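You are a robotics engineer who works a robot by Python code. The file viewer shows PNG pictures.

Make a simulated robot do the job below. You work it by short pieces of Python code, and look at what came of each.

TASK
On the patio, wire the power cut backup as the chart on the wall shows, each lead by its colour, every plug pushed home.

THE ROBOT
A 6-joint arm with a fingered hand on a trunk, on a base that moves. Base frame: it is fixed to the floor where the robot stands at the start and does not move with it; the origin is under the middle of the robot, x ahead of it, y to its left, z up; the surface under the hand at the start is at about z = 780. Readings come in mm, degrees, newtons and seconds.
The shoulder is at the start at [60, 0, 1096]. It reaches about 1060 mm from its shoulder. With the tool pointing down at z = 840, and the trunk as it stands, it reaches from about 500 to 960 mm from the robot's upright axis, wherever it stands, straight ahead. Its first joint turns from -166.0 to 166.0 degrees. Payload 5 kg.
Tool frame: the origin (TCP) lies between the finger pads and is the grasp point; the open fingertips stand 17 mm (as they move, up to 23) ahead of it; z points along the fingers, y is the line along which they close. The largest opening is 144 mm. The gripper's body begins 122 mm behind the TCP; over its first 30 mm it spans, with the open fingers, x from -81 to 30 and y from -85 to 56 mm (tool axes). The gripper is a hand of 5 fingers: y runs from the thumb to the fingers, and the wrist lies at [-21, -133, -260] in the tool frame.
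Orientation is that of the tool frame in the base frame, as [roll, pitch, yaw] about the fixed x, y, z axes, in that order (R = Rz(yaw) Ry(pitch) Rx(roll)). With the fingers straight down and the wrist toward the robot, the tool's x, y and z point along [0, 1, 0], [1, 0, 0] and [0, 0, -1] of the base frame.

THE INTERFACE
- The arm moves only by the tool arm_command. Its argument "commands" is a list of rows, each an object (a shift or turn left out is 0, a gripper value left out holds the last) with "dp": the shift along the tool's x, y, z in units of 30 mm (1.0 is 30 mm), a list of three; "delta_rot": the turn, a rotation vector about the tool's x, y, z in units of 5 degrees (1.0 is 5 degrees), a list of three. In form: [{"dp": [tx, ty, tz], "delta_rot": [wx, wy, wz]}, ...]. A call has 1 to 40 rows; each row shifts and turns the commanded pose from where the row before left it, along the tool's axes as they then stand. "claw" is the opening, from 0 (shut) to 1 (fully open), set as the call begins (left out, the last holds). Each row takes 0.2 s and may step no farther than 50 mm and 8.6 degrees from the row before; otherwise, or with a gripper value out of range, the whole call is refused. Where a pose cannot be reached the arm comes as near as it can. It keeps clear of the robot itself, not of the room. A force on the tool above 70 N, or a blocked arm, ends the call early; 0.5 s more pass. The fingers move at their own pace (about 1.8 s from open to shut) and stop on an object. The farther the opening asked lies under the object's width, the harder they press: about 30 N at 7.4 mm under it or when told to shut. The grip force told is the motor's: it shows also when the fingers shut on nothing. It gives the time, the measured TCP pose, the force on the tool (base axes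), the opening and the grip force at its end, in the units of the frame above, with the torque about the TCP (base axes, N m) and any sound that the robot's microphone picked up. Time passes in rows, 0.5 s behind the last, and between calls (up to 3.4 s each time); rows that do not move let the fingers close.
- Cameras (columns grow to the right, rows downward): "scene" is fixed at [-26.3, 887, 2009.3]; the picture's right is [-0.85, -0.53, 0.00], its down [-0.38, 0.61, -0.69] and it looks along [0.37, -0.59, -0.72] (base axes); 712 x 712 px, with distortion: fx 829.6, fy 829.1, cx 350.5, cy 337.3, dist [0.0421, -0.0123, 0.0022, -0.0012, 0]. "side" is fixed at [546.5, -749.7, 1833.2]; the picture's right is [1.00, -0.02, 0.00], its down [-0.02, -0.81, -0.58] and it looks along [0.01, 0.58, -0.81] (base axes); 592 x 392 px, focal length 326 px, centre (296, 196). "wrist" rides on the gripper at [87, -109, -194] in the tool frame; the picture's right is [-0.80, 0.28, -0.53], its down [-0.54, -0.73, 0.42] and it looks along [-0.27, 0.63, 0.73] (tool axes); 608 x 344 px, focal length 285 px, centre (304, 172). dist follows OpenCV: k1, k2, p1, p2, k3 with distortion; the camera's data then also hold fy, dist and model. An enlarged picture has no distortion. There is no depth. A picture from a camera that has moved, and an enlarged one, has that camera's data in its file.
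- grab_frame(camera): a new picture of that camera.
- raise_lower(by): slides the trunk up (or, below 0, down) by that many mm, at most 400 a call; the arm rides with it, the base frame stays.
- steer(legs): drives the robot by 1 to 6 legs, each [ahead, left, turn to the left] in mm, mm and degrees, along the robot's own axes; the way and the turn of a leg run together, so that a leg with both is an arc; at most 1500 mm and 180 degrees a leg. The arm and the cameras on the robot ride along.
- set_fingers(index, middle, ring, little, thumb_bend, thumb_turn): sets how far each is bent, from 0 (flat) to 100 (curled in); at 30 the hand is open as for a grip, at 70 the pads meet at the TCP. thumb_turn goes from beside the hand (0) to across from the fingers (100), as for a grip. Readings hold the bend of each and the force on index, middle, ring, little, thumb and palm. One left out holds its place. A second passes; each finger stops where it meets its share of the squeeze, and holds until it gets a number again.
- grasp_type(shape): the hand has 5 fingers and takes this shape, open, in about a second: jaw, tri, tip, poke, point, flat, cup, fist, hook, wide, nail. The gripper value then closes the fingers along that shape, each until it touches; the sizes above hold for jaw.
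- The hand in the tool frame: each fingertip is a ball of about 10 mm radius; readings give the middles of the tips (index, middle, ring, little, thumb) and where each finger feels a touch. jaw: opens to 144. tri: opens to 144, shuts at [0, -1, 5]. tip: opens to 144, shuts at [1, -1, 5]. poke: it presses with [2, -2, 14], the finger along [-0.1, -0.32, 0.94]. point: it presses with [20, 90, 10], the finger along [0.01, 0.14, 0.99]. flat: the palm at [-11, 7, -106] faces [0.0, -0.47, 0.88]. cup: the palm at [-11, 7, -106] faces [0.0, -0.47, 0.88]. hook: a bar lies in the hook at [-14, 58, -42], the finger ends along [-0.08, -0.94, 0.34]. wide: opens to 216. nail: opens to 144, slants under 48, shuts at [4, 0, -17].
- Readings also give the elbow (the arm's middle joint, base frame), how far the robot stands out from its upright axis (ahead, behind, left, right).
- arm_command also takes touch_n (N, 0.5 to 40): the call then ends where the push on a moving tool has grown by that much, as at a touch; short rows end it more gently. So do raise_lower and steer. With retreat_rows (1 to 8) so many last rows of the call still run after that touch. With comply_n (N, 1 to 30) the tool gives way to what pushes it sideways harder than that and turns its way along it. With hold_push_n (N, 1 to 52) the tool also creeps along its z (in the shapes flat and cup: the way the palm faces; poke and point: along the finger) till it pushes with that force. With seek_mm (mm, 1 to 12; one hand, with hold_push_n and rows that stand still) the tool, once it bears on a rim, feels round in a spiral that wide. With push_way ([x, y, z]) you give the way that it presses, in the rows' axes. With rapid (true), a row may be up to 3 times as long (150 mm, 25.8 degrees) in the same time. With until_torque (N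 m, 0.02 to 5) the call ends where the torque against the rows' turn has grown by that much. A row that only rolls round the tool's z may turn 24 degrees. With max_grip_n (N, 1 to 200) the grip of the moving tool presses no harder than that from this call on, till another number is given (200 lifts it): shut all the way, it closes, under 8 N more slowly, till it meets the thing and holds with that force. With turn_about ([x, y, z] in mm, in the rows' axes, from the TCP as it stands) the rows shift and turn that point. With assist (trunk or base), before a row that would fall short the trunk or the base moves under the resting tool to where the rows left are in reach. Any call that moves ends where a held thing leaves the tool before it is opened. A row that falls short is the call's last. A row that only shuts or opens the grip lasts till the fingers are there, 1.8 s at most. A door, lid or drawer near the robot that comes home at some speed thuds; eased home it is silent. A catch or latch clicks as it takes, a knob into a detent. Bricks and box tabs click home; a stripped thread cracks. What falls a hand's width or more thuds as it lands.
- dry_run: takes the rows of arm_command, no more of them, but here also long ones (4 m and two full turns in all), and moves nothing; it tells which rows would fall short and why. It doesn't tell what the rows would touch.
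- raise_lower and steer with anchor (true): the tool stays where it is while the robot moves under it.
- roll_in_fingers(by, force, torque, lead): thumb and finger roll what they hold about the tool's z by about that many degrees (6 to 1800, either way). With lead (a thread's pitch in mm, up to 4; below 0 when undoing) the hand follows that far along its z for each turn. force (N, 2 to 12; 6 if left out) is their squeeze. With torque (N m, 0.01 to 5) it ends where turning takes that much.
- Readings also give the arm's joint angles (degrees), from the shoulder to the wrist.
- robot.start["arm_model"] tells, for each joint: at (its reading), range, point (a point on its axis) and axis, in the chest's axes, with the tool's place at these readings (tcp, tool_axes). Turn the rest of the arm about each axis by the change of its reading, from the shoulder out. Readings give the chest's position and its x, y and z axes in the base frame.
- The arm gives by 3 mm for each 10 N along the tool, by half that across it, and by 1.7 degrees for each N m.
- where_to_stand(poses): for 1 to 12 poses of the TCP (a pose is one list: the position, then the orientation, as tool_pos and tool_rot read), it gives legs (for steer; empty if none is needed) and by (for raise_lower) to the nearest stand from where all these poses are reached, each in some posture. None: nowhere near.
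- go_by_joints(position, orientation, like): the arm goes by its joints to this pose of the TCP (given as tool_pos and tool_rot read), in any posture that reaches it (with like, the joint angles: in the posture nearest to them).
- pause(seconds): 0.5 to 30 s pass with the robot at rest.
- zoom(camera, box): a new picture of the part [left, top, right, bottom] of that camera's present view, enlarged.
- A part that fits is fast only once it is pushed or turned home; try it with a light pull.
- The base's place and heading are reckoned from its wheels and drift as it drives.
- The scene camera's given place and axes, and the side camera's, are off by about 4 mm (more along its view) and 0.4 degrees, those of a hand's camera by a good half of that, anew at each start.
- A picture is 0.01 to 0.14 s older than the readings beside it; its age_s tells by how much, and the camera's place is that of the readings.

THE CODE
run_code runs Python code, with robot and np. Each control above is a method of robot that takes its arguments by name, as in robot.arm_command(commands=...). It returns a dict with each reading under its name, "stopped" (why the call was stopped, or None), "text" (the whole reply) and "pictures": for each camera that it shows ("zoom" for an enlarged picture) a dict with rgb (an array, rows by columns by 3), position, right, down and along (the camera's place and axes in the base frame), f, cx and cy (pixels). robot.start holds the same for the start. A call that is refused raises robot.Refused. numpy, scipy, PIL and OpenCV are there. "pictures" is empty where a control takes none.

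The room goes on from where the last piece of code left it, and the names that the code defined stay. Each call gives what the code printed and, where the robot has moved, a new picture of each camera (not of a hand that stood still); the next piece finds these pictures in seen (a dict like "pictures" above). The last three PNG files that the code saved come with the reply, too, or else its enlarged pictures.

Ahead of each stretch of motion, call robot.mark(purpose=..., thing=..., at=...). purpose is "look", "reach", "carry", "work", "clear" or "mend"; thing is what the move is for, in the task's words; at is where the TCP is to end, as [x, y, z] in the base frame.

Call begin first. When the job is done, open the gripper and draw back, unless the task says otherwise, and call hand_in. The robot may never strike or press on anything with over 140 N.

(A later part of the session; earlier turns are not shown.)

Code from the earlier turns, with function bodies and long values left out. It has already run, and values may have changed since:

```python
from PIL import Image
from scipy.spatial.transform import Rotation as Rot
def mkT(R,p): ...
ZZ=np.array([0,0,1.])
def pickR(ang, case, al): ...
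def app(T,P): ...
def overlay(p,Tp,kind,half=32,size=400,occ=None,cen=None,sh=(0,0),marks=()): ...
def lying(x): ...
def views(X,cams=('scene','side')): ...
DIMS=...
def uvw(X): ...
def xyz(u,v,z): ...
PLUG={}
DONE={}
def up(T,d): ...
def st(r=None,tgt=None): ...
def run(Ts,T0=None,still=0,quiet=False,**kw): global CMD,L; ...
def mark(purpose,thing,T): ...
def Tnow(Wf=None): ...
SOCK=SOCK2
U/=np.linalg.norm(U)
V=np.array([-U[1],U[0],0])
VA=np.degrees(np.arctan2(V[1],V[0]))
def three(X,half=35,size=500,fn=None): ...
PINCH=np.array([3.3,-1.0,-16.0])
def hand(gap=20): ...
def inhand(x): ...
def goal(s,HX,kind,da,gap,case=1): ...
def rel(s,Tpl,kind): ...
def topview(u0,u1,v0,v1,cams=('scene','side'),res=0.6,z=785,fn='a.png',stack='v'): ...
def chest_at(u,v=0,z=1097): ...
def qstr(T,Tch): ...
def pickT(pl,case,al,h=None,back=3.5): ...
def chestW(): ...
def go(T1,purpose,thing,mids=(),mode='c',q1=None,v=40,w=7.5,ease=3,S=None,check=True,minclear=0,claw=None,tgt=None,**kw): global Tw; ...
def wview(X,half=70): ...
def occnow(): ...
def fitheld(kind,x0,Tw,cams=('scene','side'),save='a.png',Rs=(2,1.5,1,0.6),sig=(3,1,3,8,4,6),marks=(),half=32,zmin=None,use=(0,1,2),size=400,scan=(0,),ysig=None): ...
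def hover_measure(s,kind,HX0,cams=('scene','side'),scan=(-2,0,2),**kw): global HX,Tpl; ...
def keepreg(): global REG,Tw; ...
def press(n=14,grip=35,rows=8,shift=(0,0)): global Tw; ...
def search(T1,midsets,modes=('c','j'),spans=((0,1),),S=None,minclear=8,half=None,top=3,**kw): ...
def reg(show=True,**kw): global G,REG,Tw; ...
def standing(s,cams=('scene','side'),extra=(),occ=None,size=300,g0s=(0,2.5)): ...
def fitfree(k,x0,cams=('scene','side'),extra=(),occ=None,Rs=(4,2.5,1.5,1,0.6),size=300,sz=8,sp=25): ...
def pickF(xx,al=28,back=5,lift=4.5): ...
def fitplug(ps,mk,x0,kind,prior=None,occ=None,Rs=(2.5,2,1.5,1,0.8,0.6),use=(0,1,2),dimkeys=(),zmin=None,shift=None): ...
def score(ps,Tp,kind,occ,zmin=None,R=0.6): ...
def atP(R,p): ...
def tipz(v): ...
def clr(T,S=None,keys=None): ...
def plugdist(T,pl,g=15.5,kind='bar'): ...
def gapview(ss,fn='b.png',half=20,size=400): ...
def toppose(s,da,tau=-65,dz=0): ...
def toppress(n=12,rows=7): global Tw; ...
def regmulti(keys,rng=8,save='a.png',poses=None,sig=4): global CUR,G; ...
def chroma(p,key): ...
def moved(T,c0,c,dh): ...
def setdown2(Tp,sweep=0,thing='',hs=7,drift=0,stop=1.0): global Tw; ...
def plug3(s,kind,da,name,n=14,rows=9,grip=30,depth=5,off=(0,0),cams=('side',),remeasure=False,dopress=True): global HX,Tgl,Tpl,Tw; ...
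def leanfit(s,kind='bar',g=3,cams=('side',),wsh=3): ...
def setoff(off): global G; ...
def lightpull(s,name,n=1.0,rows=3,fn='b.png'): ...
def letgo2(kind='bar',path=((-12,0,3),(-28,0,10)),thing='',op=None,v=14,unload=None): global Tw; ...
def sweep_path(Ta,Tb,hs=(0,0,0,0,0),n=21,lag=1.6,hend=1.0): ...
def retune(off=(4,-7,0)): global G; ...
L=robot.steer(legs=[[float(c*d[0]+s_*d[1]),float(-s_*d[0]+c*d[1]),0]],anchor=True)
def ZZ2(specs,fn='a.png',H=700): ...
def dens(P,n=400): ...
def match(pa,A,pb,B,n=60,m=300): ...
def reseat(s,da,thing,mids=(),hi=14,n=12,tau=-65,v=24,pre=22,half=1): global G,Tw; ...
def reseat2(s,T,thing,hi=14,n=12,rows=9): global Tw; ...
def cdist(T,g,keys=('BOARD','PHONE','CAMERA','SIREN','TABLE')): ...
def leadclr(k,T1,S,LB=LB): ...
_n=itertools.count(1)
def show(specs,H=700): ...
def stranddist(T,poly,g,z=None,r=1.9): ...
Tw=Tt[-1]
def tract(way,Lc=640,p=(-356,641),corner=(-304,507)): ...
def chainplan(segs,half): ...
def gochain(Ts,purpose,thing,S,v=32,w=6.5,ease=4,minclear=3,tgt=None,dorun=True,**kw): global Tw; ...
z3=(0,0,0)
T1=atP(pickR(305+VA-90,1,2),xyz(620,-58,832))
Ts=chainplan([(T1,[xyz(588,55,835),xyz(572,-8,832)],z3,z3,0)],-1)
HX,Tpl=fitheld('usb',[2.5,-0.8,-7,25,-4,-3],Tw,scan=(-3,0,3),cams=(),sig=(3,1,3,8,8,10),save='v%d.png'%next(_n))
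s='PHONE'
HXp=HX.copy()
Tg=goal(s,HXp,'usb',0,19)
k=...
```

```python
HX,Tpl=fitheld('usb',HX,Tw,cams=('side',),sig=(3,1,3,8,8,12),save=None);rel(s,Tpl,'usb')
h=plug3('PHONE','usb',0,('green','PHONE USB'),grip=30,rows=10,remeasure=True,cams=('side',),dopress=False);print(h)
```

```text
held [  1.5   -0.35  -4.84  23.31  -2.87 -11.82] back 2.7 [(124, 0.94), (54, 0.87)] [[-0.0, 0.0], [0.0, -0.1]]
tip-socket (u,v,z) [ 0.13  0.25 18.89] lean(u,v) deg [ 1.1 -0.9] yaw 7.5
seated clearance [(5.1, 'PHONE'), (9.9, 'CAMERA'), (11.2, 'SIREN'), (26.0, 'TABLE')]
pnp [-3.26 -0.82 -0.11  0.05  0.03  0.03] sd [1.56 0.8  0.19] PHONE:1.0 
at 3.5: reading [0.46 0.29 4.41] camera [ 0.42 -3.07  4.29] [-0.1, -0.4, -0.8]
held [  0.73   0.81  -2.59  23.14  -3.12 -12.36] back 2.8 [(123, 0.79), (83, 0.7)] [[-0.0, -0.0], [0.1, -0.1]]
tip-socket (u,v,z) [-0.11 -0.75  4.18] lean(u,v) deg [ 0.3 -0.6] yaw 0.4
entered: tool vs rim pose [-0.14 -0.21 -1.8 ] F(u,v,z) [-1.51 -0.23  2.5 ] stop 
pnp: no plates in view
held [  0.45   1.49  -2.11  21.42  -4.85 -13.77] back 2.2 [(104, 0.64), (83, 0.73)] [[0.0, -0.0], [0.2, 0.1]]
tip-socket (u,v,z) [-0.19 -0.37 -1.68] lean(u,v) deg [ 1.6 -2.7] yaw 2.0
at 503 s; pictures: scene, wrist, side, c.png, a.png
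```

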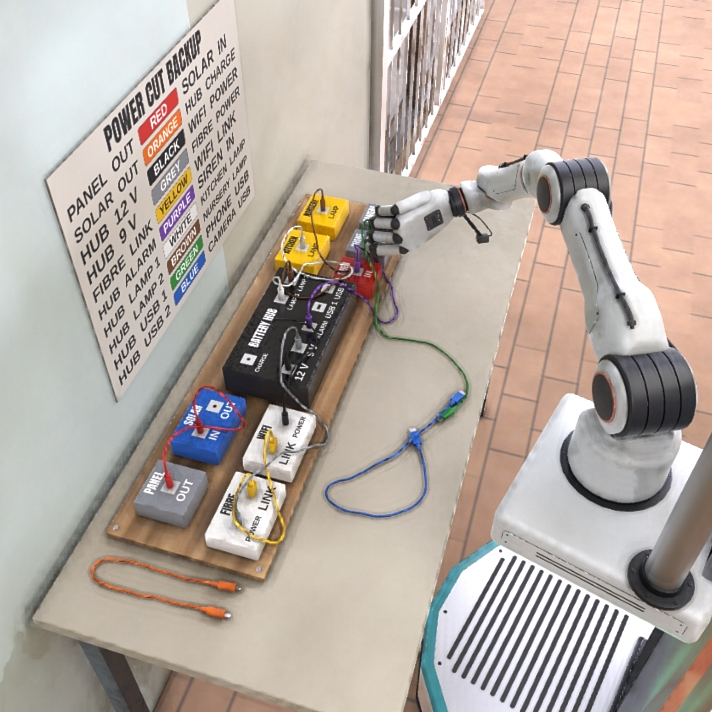

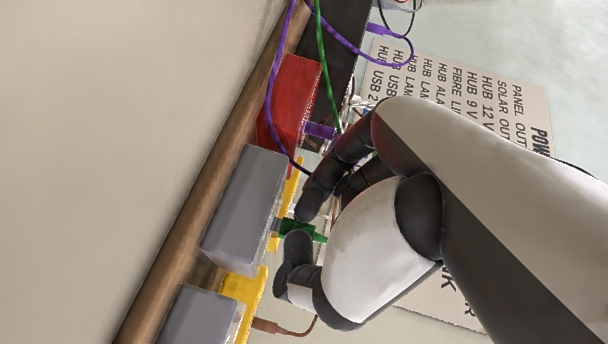

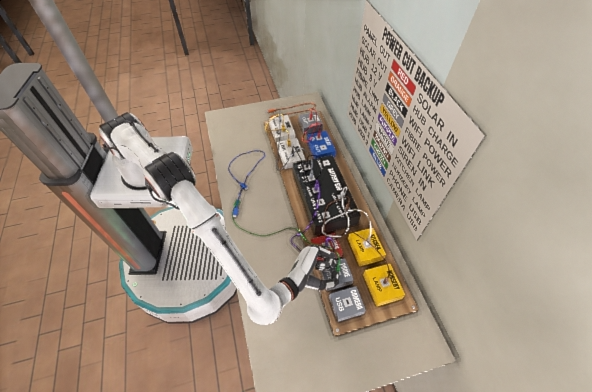

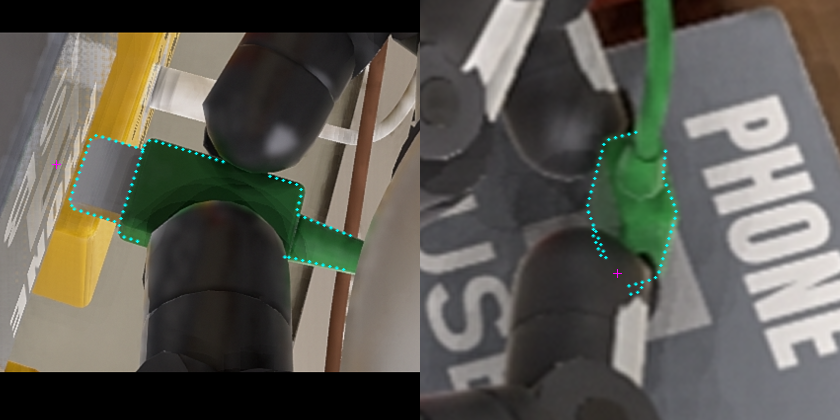

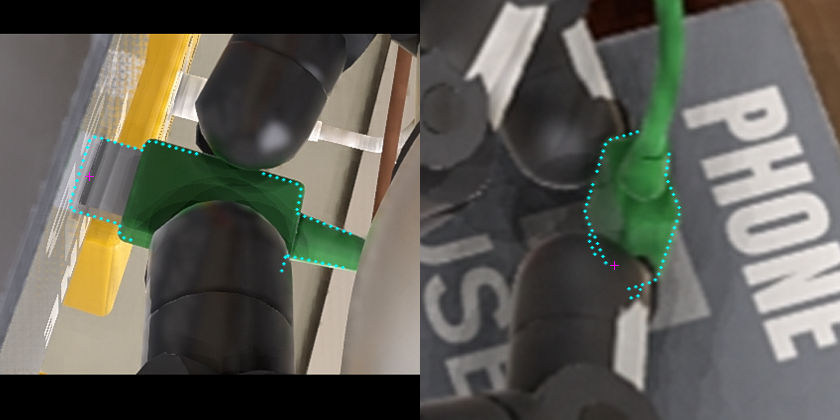

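```python
h=press(n=14,rows=11,grip=30);gapview(['PHONE'],half=22,size=420);print(L['finger_gap'])
```

```text
press: sank 8.6 F [-2.4, 1.9, 13.2] mean [-1.35, 1.11, 9.38] grip 30.1 [[-2.0, 7.2, -6.9], None, None, None, [-6.1, -9.0, -7.3]] heard:  
5.4
at 505 s; pictures: scene, wrist, side, b.png
```

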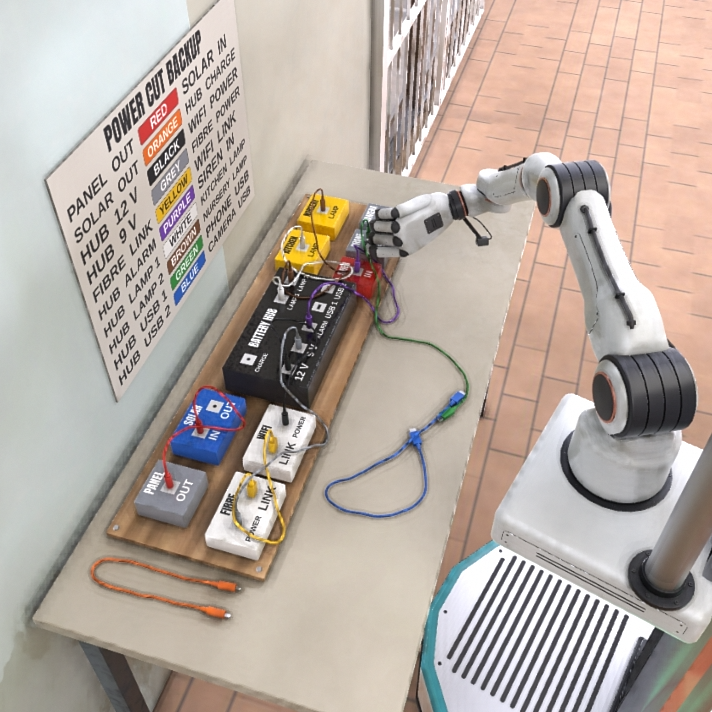

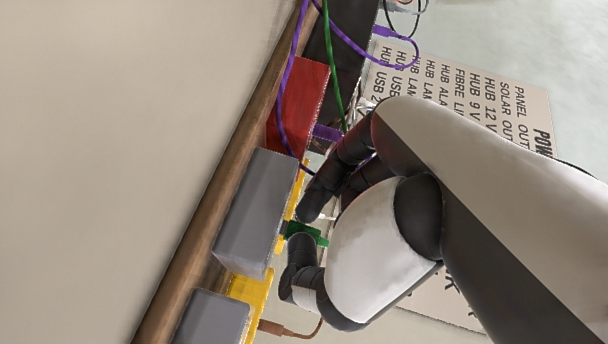

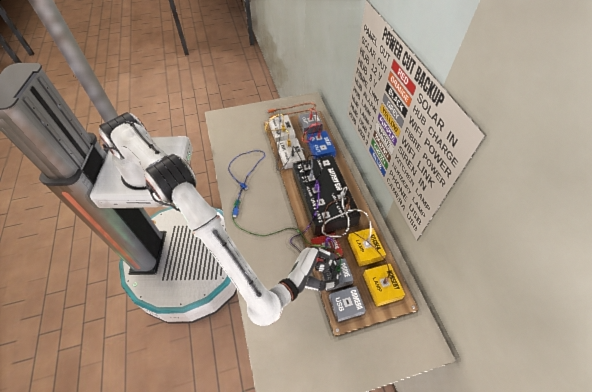

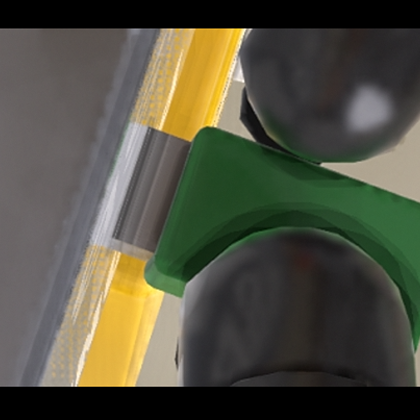

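```python
print(L['fingertips'],L['finger forces'],L['ft_torque'],uvw(L['force']))
reg();print(leanfit('PHONE'));three(SOCK['PHONE']+12*ZZ,half=25,size=500,fn='v%d.png'%next(_n))
```

```text
[[4.3, 13.8, -15.2], [-12.0, -3.0, -82.5], [-35.5, -6.2, -92.9], [-53.2, -6.5, -99.4], [-0.2, -15.8, -17.4]] [28.1, 0.0, 0.0, 0.0, 29.2, 0.0] [0.0, 0.07, 0.03] [-2.44 -1.85 13.2 ]
pnp: no plates in view
gap, top leans toward (u,v) deg [ 4.4   2.42 -1.01] [(81, 0.69), (53, 0.42)] [[0.7, -2.1], [-0.0, -0.0]]
(array([-0.12,  0.15,  4.4 ,  2.42, -1.01]), array([[   0.25,   -0.97,    0.01,  689.3 ],
       [  -0.97,   -0.25,    0.05, -348.67],
       [  -0.04,   -0.02,   -1.  ,  843.85],
       [   0.  ,    0.  ,    0.  ,    1.  ]]))
at 505 s; pictures: a.png, v7.png
```

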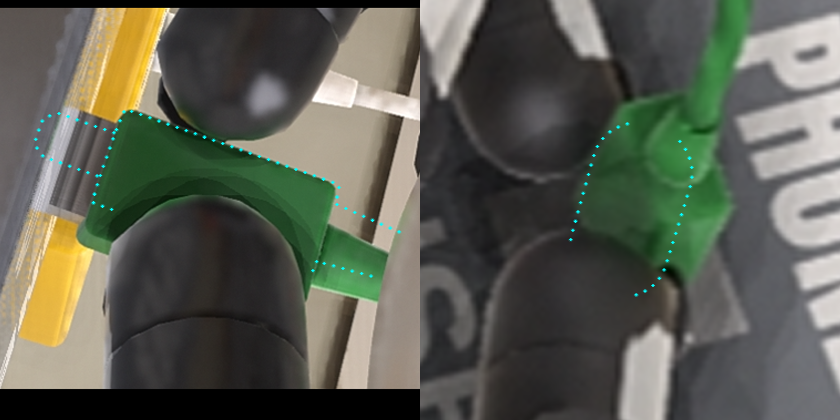

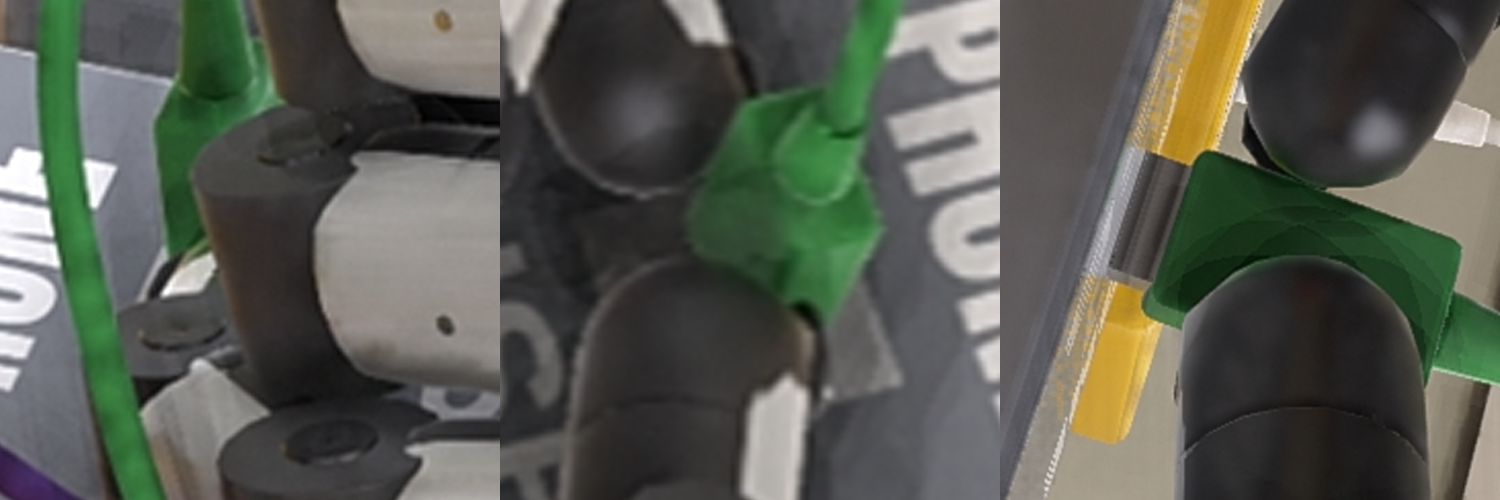

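```python
def leanfit2(s,kind='usb',g=4,cams=('scene','side'),wsh=3):
    Rb=np.array([V,np.cross(-ZZ,V),-ZZ]).T;Rb=(goal(s,np.zeros(6),kind,0,0)@inhand(np.zeros(6)))[:3,:3]
    mk=lambda v:mkT(Rot.from_rotvec(np.radians(-v[4]*U+v[3]*V)).as_matrix()@Rot.from_rotvec(np.radians(v[5])*ZZ).as_matrix()@Rb,SOCK[s]-2*ZZ+np.array([v[0],v[1],0]))@mkT(np.eye(3),[0,0,-2-DIMS[kind]['L']/2-v[2]])
    occ=occnow();ps=[wview(SOCK[s]+14*ZZ,50)]+views(SOCK[s]+14*ZZ,cams);best=None
    for lu in(-4,0,4):
        for lv in(-5,0,5):
            xx,Tp,q,sh=fitplug(ps,mk,[0,0,g,lu,lv,0],kind,prior=lambda v:[v[0]/0.3,v[1]/0.3,(v[2]-g)/2,v[3]/10,v[4]/10,v[5]/4],occ=occ,Rs=(3,2,1.2,0.6),shift=[wsh]+[0.1]*len(cams),zmin=SOCK[s][2]+1)
            sc=sum(a*(b-0.3) for a,b in q)
            if best is None or sc>best[0]: best=(sc,xx,Tp,q,sh)
    _,xx,Tp,q,sh=best;print('gap, top leans toward (u,v), yaw',xx[2:],q,sh.round(1).tolist())
    Image.fromarray(np.hstack([overlay(p,Tp,kind,size=420,occ=occ,sh=s_,half=26) for p,s_ in zip(ps,sh)])).save('v%d.png'%next(_n));return xx,Tp
xx,Tp_=leanfit2('PHONE')
```

```text
gap, top leans toward (u,v), yaw [3.97 0.84 8.03 1.29] [(73, 0.78), (38, 0.61), (73, 0.75)] [[0.8, 0.2], [-0.0, -0.0], [-0.0, -0.0]]
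at 505 s; pictures: v8.png
```

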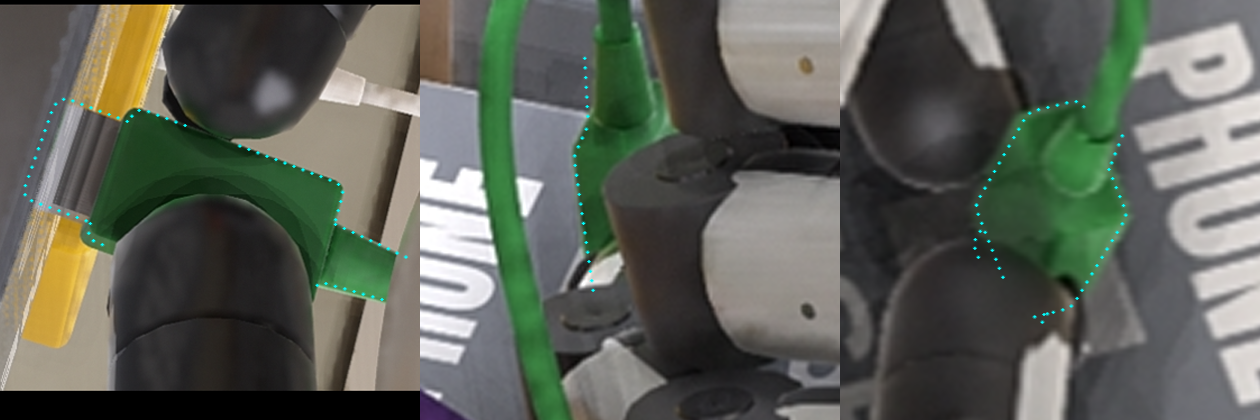

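```python
T1=up(Tw,-3.2*V-0.5*U+1.5*ZZ);run([T1]*2,T0=Tw,quiet=True);keepreg();print(uvw(L['force']),L.get('heard',''))
h=press(n=14,rows=10,grip=30);print(uvw(L['force']),L['finger_gap']);xx,Tp_=leanfit2('PHONE',g=1.5)
```

```text
[-2.32  0.6   9.  ] 
press: sank 5.0 F [-0.4, 2.2, 14.6] mean [-0.14, 2.13, 11.19] grip 30.2 [[-2.1, 7.2, -5.8], None, None, None, [-3.5, -8.7, -6.7]] heard: snap 
[-2.23  0.17 14.6 ] 5.3
gap, top leans toward (u,v), yaw [ 0.78  0.43  0.69 -1.57] [(69, 0.87), (46, 0.72), (77, 0.56)] [[-0.7, -0.9], [-0.0, 0.0], [0.0, -0.0]]
at 508 s; pictures: scene, wrist, side, v9.png
```

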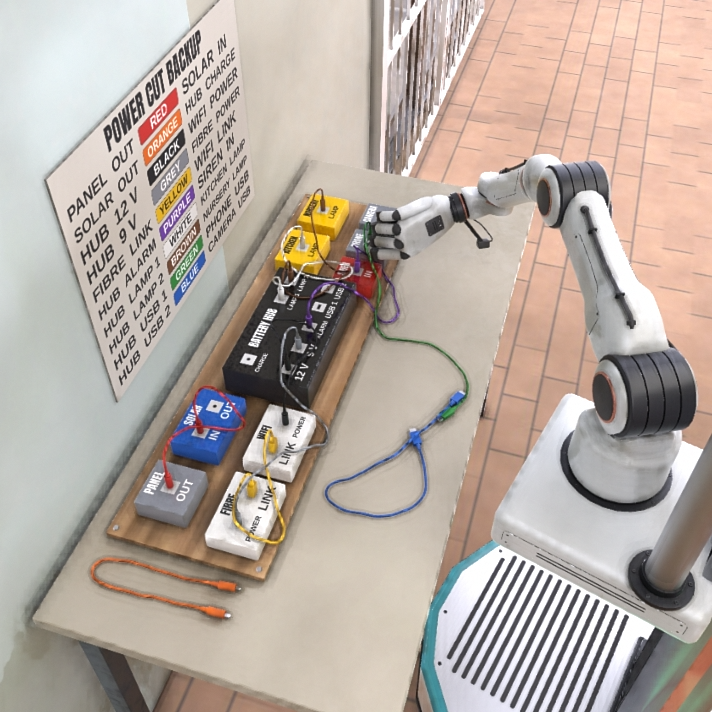

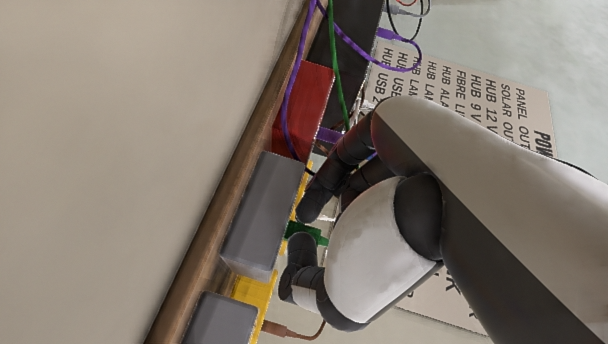

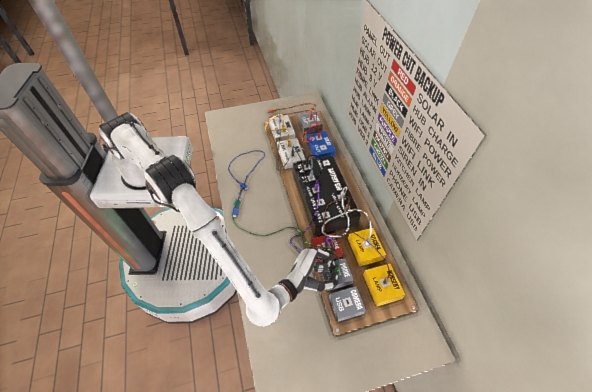

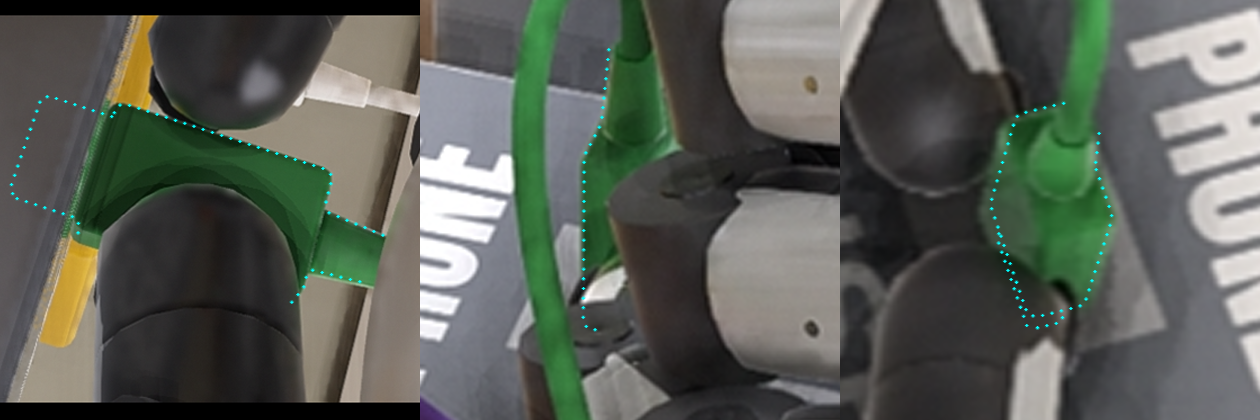

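```python
DONE['PHONE']='gr2';gapview(['SIREN','PHONE'],fn='v%d.png'%next(_n),half=14,size=450)
letgo2('usb',path=((-12,0,3),(-32,-8,16),(-70,-22,45)),thing='green plug in PHONE USB',op=21)
reg(rng=8);gapview(['SIREN','PHONE','NURSERY'],fn='v%d.png'%next(_n),half=14,size=450);CUR=None;standing('PHONE');standing('SIREN')
show([('scene',[395,370,485,460]),('side',[220,172,265,225])],H=700)
```

```text
t510.2 pinch[ 609.3 -367.4  881. ] psi/tau[ 93.  -66.5] F[0.5, 0.2, 0.2] Tq[0.02, 0.0, -0.01] gap22.2 grip0.1 ff[0.0, 0.0, 0.0, 0.0, 0.0] tips[[3.1, 20.4, -16.4], [3.1, -22.1, -18.2]] q[  54   60   73  -76 -101    6] err[ 4.   9.9 -3.2] [0.  0.2 0.4]  {"joints allow a turn about the tool's z of": [220.0, -110.0]}
pnp [ 3.73  1.91 -0.63 -0.19 -0.03 -0.01] sd [0.24 0.09 0.05] SIREN:0.9 PHONE:0.8 KITCHEN:0.8 CAMERA:0.7 NURSERY:0.8 
PHONE gap 0.6 lean [0.6 0.3] [(90, 0.33), (76, 0.79)]
SIREN gap 0.4 lean [ 1.4 -2.4] [(72, 1.0), (46, 1.0)]
at 510 s; pictures: scene, wrist, side, v10.png, v11.png, v12.png
```

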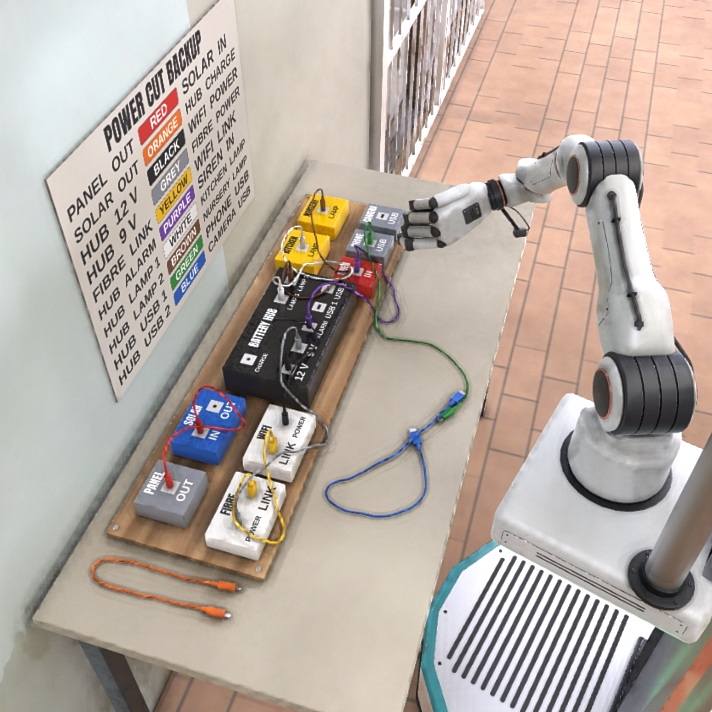

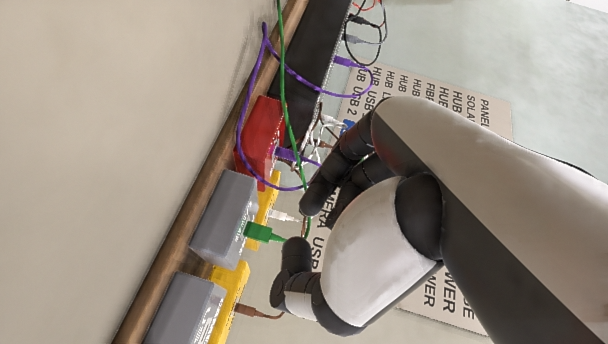

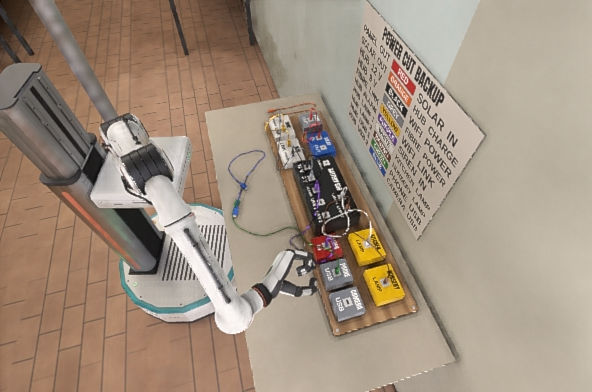

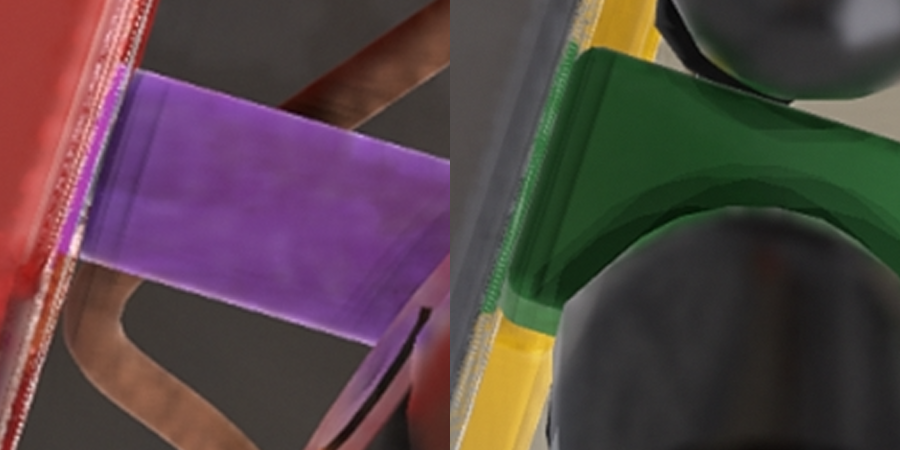

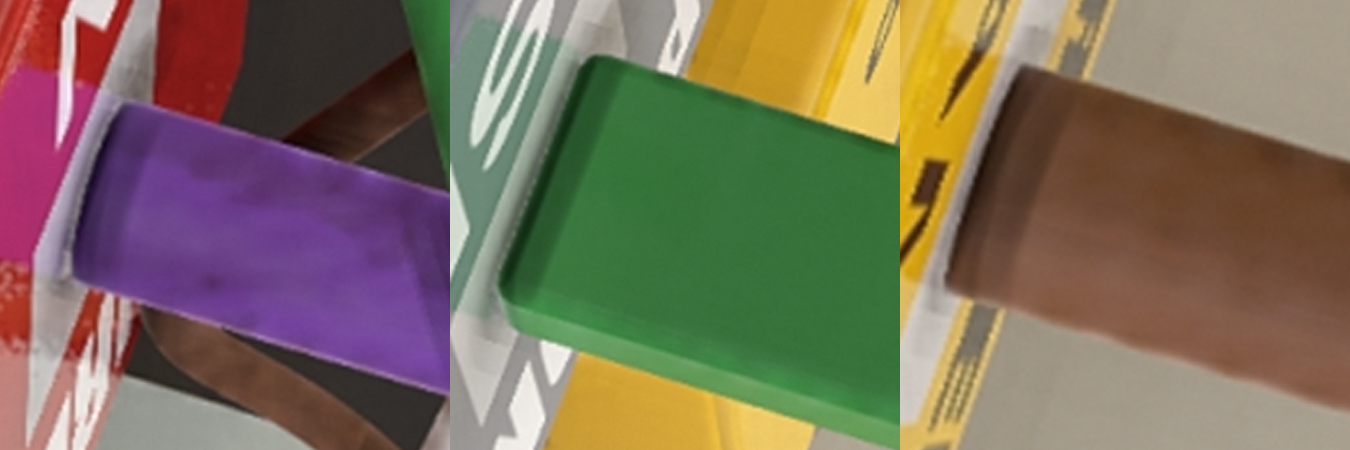

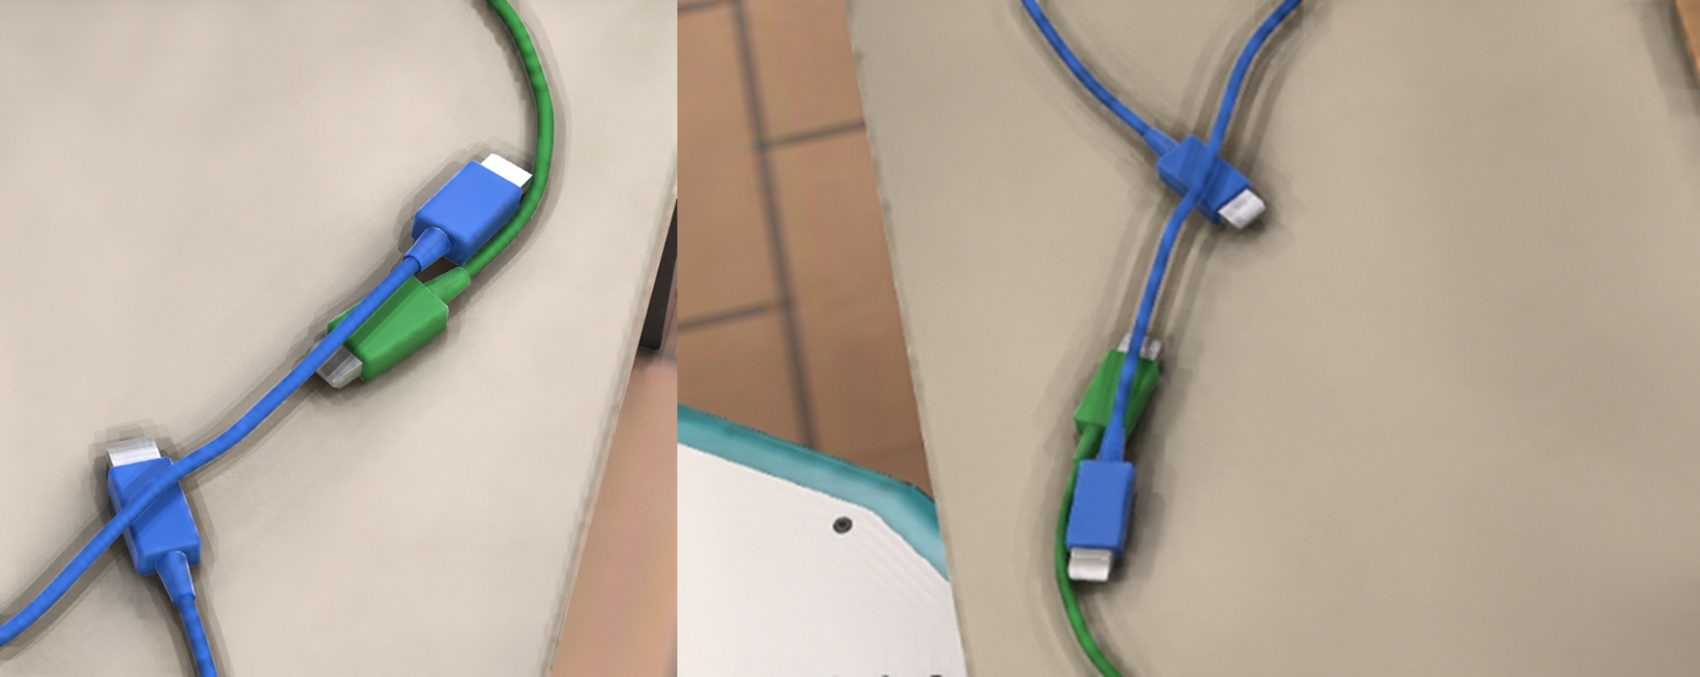

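```python
ims=[];FIT={}
for k_,uv_,a,pit,rolls in(('bl1',(164,303,787),-20,-13,(0,)),('gr1',(124,313,786),152,0,(-25,25)),('bl2',(50,354,786),28,0,(-25,25))):
    CUR=k_[:2];best=None
    for r in rolls:
        p=xyz(*uv_);x_,im=fitfree(k_,[p[0],p[1],p[2],a+VA-90,pit,r],size=260,Rs=(3,2,1.2,0.6))
        sc=score(views(x_[:3]),lying(x_),'usb',None)
        if best is None or sc>best[0]: best=(sc,x_,im)
    FIT[k_]=best[1];PLUG[k_]=best[1][:4].copy();ims.append(best[2])
Image.fromarray(np.hstack(ims)).save('v%d.png'%next(_n))
HXu=np.array([3,0,-6,23,0,-4.])
for b in [(120,-190),(220,-190),(300,-170),(380,-130),(450,-80)]:
    Tc=chest_at(*b);print(b)
    print('   bl1',qstr(pickF(FIT['bl1'],24,lift=6),Tc));print('   gr1',qstr(pickT(PLUG['gr1'],1,24,back=5),Tc))
    for s_ in('USB1','USB2','CAMERA'): print('   ',s_,qstr(goal(s_,HXu,'usb',0,0),Tc))
```

```text
bl1 [334.28 -81.36 786.37 -96.72  -8.11   4.56] uv [162.82 303.08 786.37] ang -21 [(133, 0.83), (143, 0.96)]
gr1 [334.93 -40.11 783.38  71.09   0.05 -13.23] uv [123.05 314.07 783.38] ang 147 [(136, 0.57), (152, 0.77)]
gr1 [335.12 -40.21 783.31  70.59  -0.19  -0.01] uv [123.2  314.24 783.31] ang 146 [(137, 0.69), (153, 0.81)]
bl2 [355.7   42.41 783.88 -44.67   1.26   0.83] uv [ 48.41 354.93 783.88] ang 31 [(147, 0.77), (132, 0.88)]
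bl2 [355.6   41.95 784.71 -44.06   2.33  30.59] uv [ 48.83 354.72 784.71] ang 31 [(142, 0.59), (135, 0.76)]
(120, -190)
   bl1 [-16, 49, 90, -28, 98, 177]x / [-16, 49, 90, -149, -98, 57] self79 arm138
   gr1 [-10, 23, 150, 171, 42, -155]x / [-10, 23, 149, 12, -41, 47]x self103 arm202
    USB1 [10, 47, 96, 85, 68, 123] / [10, 47, 96, -58, -68, -20] self138 arm167
    USB2 [15, 50, 91, 78, 71, 126] / [15, 50, 91, -63, -71, -15] self135 arm167
    CAMERA none
(220, -190)
   bl1 [-25, 50, 87, -22, 99, -177]x / [-25, 50, 87, -142, -99, 64] self69 arm138
   gr1 [-31, 24, 148, -164, 41, -160]x / [-31, 24, 148, 37, -41, 42]x self85 arm202
    USB1 [0, 44, 104, 98, 63, 118] / [0, 44, 104, -48, -63, -28] self142 arm167
    USB2 [6, 45, 100, 90, 66, 121] / [6, 45, 100, -54, -66, -23] self140 arm167
    CAMERA [31, 67, 61, 56, 86, 134] / [31, 67, 61, -74, -85, 3] self122 arm137
(300, -170)
   bl1 [-33, 50, 87, -17, 97, -171]x / [-33, 50, 87, -138, -97, 68] self62 arm138
   gr1 [-48, 25, 145, -144, 41, -165]x / [-48, 25, 145, 58, -41, 36]x self65 arm202
    USB1 [-8, 40, 111, 110, 61, 112] / [-8, 40, 111, -37, -61, -35] self144 arm167
    USB2 [-2, 41, 109, 102, 63, 115] / [-2, 41, 109, -44, -63, -31] self142 arm167
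    CAMERA [27, 57, 82, 64, 81, 125] / [27, 57, 82, -70, -81, -9] self125 arm137
(380, -130)
   bl1 [-42, 49, 88, -10, 95, -164] / [-42, 49, 89, -133, -95, 73] self56 arm138
   gr1 [-64, 26, 142, -123, 43, -172]x / [-64, 26, 142, 79, -43, 31] self86 arm202
    USB1 [-18, 37, 119, 124, 61, 105] / [-18, 37, 119, -24, -60, -43] self144 arm167
    USB2 [-10, 37, 119, 114, 63, 107] / [-10, 37, 119, -31, -63, -39] self142 arm167
    CAMERA [24, 48, 101, 72, 78, 115] / [24, 48, 101, -64, -78, -21] self127 arm137
(450, -80)
   bl1 [-50, 49, 90, -4, 91, -158] / [-50, 49, 90, -130, -91, 76] self51 arm138
   gr1 [-78, 28, 137, -106, 46, -178]x / [-78, 28, 137, 98, -46, 26] self117 arm202
    USB1 [-28, 33, 126, 137, 62, 97] / [-28, 33, 126, -10, -62, -49] self143 arm167
    USB2 [-20, 33, 127, 127, 64, 99] / [-20, 33, 127, -18, -64, -46] self140 arm167
    CAMERA [21, 41, 117, 79, 78, 105] / [21, 41, 117, -57, -78, -31] self126 arm137
at 510 s; pictures: v13.png
```

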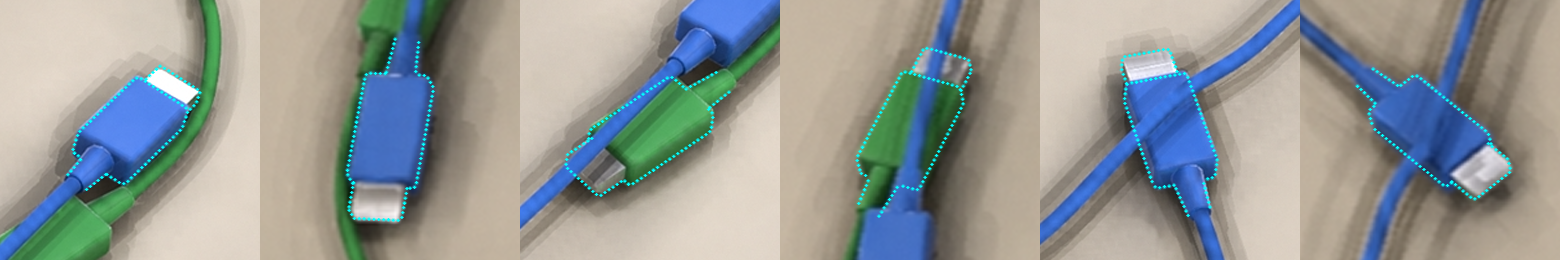

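```python
b2=np.r_[xyz(48.4,354.9,783.5),31+VA-90]
for b in [(300,-220),(340,-215),(260,-230),(380,-200)]:
    Tc=chest_at(*b);print(b)
    print('   bl1',qstr(pickF(FIT['bl1'],24,lift=8),Tc));print('   gr1',qstr(pickT(PLUG['gr1'],1,24,back=5),Tc))
    for s_ in('USB1','CAMERA'): print('   ',s_,qstr(goal(s_,HXu,'usb',0,0),Tc))
    for u_,v_,a in[(60,360,170),(100,400,160),(48,355,31)]: print('   bl2?',u_,v_,a,qstr(pickT(np.r_[xyz(u_,v_,783.5),a+VA-90],1,24,back=5),Tc))
```

```text
(300, -220)
   bl1 [-32, 56, 75, -22, 106, -175]x / [-32, 56, 75, -135, -106, 73] self56 arm143
   gr1 [-43, 27, 138, -144, 37, -168] / [-43, 27, 138, 56, -37, 31] self105 arm202
    USB1 [-9, 45, 101, 108, 57, 119] / [-9, 45, 101, -41, -57, -31] self148 arm167
    CAMERA [24, 62, 71, 65, 78, 132] / [24, 62, 71, -71, -78, -4] self129 arm137
   bl2? 60 360 170 [-37, 32, 128, -180, 27, -154]x / [-37, 32, 128, 14, -26, 40] self114 arm176
   bl2? 100 400 160 [-34, 33, 124, -165, 25, -161]x / [-34, 33, 124, 28, -25, 31] self118 arm172
   bl2? 48 355 31 [-53, 70, 51, -58, 124, 155] / [-53, 70, 51, -151, -124, 62] self79 arm171
(340, -215)
   bl1 [-35, 57, 72, -20, 107, -172]x / [-35, 57, 72, -132, -107, 76] self51 arm143
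   gr1 [-49, 28, 136, -134, 38, -172]x / [-49, 28, 136, 65, -38, 27] self113 arm202
    USB1 [-13, 44, 102, 114, 55, 116] / [-13, 44, 102, -36, -55, -34] self149 arm167
    CAMERA [22, 58, 79, 69, 76, 128] / [22, 58, 79, -68, -76, -9] self130 arm137
   bl2? 60 360 170 [-42, 33, 126, -169, 26, -159]x / [-42, 33, 125, 24, -26, 34] self117 arm176
   bl2? 100 400 160 [-39, 34, 123, -155, 25, -167] / [-39, 34, 122, 38, -25, 25] self120 arm172
   bl2? 48 355 31 [-55, 76, 40, -63, 134, 149] / [-55, 76, 40, -143, -134, 69] self69 arm171
(260, -230)
   bl1 [-28, 56, 75, -24, 107, -177]x / [-28, 56, 75, -137, -107, 70] self60 arm143
   gr1 [-36, 27, 140, -153, 37, -165] / [-36, 27, 140, 46, -37, 34] self112 arm202
    USB1 [-5, 47, 97, 102, 58, 122] / [-5, 47, 97, -46, -58, -27] self147 arm167
    CAMERA [27, 68, 61, 60, 81, 136] / [27, 68, 61, -73, -81, 3] self127 arm137
   bl2? 60 360 170 [-31, 32, 128, 170, 27, -149]x / [-31, 32, 128, 4, -27, 45] self111 arm176
   bl2? 100 400 160 [-29, 33, 125, -176, 25, -155]x / [-29, 33, 125, 17, -25, 37] self116 arm172
   bl2? 48 355 31 [-50, 67, 57, -57, 119, 156] / [-50, 67, 57, -156, -119, 57] self85 arm171
(380, -200)
   bl1 [-39, 57, 72, -18, 106, -169] / [-39, 57, 72, -130, -106, 78] self48 arm143
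   gr1 [-56, 29, 134, -125, 39, -176]x / [-56, 29, 134, 75, -39, 24] self119 arm202
    USB1 [-17, 43, 105, 121, 54, 113] / [-17, 43, 105, -30, -54, -38] self150 arm167
    CAMERA [20, 54, 88, 74, 75, 123] / [20, 54, 88, -64, -75, -15] self131 arm137
   bl2? 60 360 170 [-48, 34, 124, -158, 26, -165] / [-48, 34, 124, 35, -26, 28] self119 arm176
   bl2? 100 400 160 [-45, 35, 122, -145, 26, -173]x / [-45, 35, 122, 49, -26, 20] self123 arm172
   bl2? 48 355 31 [-58, 82, 27, -71, 147, 141] / [-58, 82, 27, -132, -147, 80] self57 arm171
at 510 s; pictures: none, as the robot has not moved
```

```python
xb=FIT['bl1'];Tp=pickF(xb,24,lift=8);mark('reach','blue lead, near plug',Tp)
def drive2(u,v,anchor=True):
    global L
    c0=uvw(L['chest position']);d=(u-c0[0])*U+(v-c0[1])*V;h=np.radians(L['robot x, y, heading'][2]);c,s_=np.cos(h),np.sin(h)
    L=robot.steer(legs=[[float(c*d[0]+s_*d[1]),float(-s_*d[0]+c*d[1]),0]],anchor=anchor);st();print(L['robot x, y, heading'],uvw(L['chest position']));keepreg()
drive2(300,-220);reg(rng=14);reg()
Th=up(Tp,22);k=search(Th,[[xyz(400,400,890)]],modes=('j',),S=hand(21),minclear=8,lift=(0,0,0),pre=(0,0,25),half=-1)
```

```text
t518.1 pinch[ 601.3 -370.1  880.7] psi/tau[ 93.  -66.2] F[0.4, -0.6, 0.7] Tq[0.0, -0.02, -0.03] gap22.2 grip0.1 ff[0.0, 0.0, 0.0, 0.0, 0.0] tips[[3.1, 20.4, -16.4], [3.1, -22.1, -18.2]] q[ 20  43 107 -54 -73 -23]  
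[-146.6, -346.3, 0.4] [ 301.19 -228.59 1099.  ]
pnp [ 7.    5.84  1.27  0.1  -0.13 -0.16] sd [0.23 0.09 0.05] SIREN:0.9 PHONE:0.8 KITCHEN:0.8 CAMERA:0.6 NURSERY:0.8 
pnp [ 0.39  0.1  -0.03  0.01  0.02 -0.01] sd [0.23 0.08 0.05] SIREN:0.9 PHONE:0.8 KITCHEN:0.8 CAMERA:0.6 NURSERY:0.8 
605 mids 0 j  {'ok': True, 'q': [-32, 54, 75, -133, -109, 74], 'marg': 31, 'jump': 2, 'clear': (37.4, 'TABLE', (1, -54, -33)), 'arm': 160, 'selfc': 54, 'rot': 127, 'jt': 335, 'mid': (72.6, 'TABLE')}
512,493,878 ψ92 τ-66 e2 | 474,455,886 ψ98 τ-60 e6 | 430,420,889 ψ107 τ-52 e11 | 371,384,889 ψ122 τ-39 e12 | 295,352,881 ψ138 τ-22 e11 | 209,321,866 ψ158 τ-2 e6 | 163,305,849 ψ170 τ12 e1 | 159,304,816 ψ173 τ15 e0
at 518 s; pictures: scene, wrist, side, 2403_zoom.png, 2404_zoom.png, 2405_zoom.png
```

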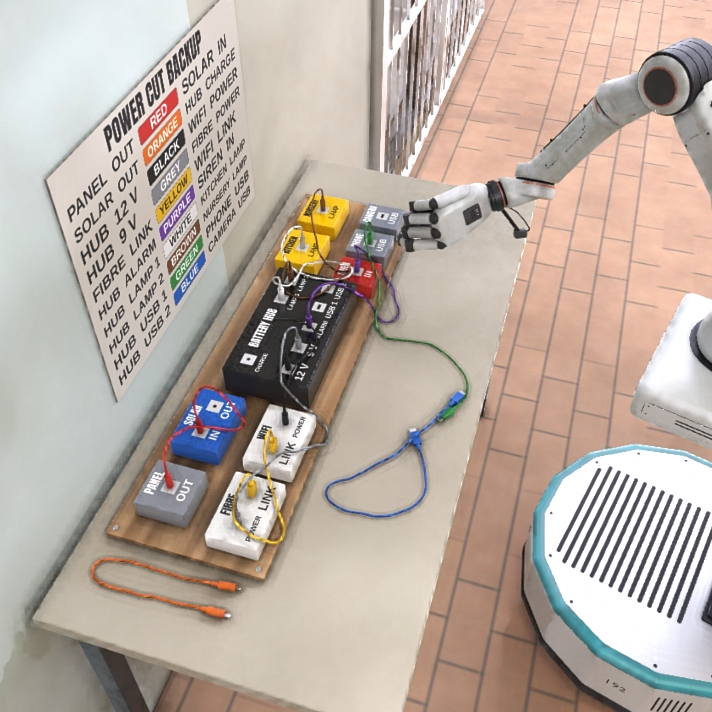

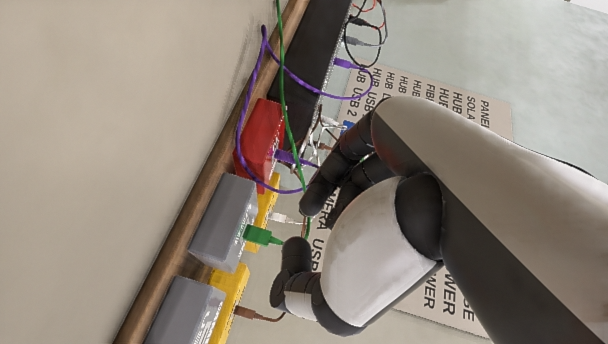

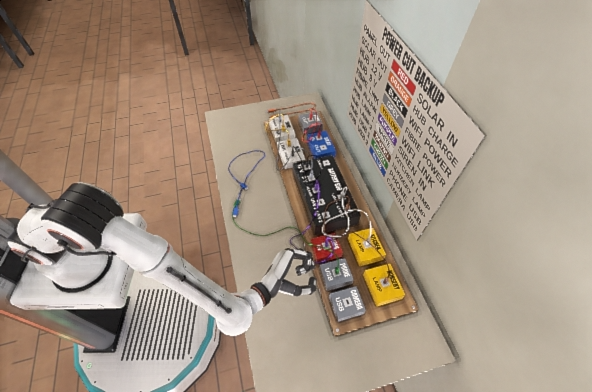

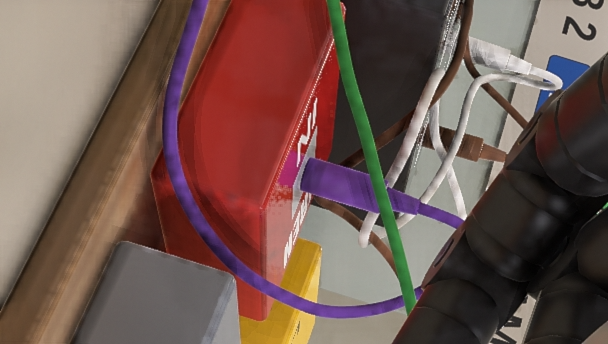

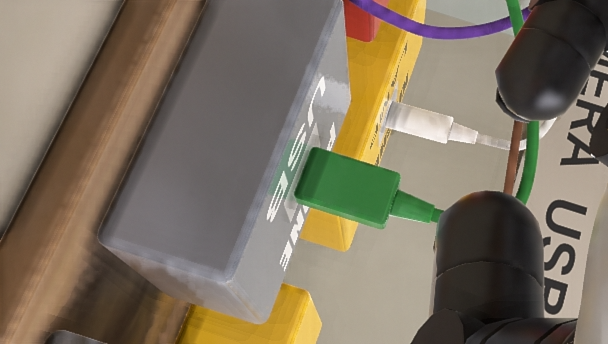

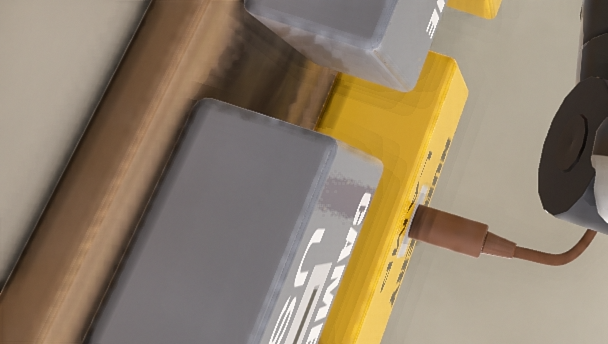

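```python
off0=app(Tw,PINCH)-app(Tnow(),PINCH);print('offset',off0)
go(Th,'reach','blue lead, near plug',S=hand(21),v=34,w=7,ease=4,tgt=Tp,**k)
keepreg();CUR='bl';PLUG['bl1']=xb[:4].copy();regmulti(['bl1','gr1'],rng=10,poses={'bl1':xb},save='v%d.png'%next(_n))
xx,im=fitfree('bl1',xb,extra=[wview(xb[:3],62)],occ=occnow(),Rs=(2,1.5,1,0.6));Image.fromarray(im).save('v%d.png'%next(_n))
```

```text
offset [ 7.21 -2.49 -2.8 ]
23 {'ok': True, 'q': [-32, 54, 75, -133, -109, 74], 'marg': 31, 'jump': 2, 'clear': (37.4, 'TABLE', (1, -54, -33)), 'arm': 160, 'selfc': 53, 'rot': 127, 'jt': 335, 'mid': (73.1, 'TABLE')}
t523.7 pinch[325.6 -78.3 819.3] psi/tau[173.8  15.9] F[0.0, 0.0, 0.1] Tq[0.02, 0.0, -0.04] gap22.2 grip0.0 ff[0.0, 0.0, 0.0, 0.1, 0.1] tips[[3.1, 20.4, -16.4], [3.1, -22.1, -18.2]] q[ -32   54   75 -133 -109   74] err[-9.2 -0.8  2.3] [0.  0.1 0.5]  {"joints allow a turn about the tool's z of": [110.0, -80.0]}
bl1 [-1.6 -1.7] [(117, 0.76)]; gr1 [-2.  -1.6] [(46, 0.59)]; 
regmulti [-1.18 -1.99  0.23 -0.    0.   -0.  ] res [-0. -0.] offset [ 9.   -1.9  -3.34]
bl1 [334.4  -81.34 786.24 -96.44 -10.37   0.69] uv [162.83 303.2  786.24] ang -21 [(123, 0.99), (117, 0.85)]
at 524 s; pictures: scene, wrist, side, v14.png, v15.png
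```

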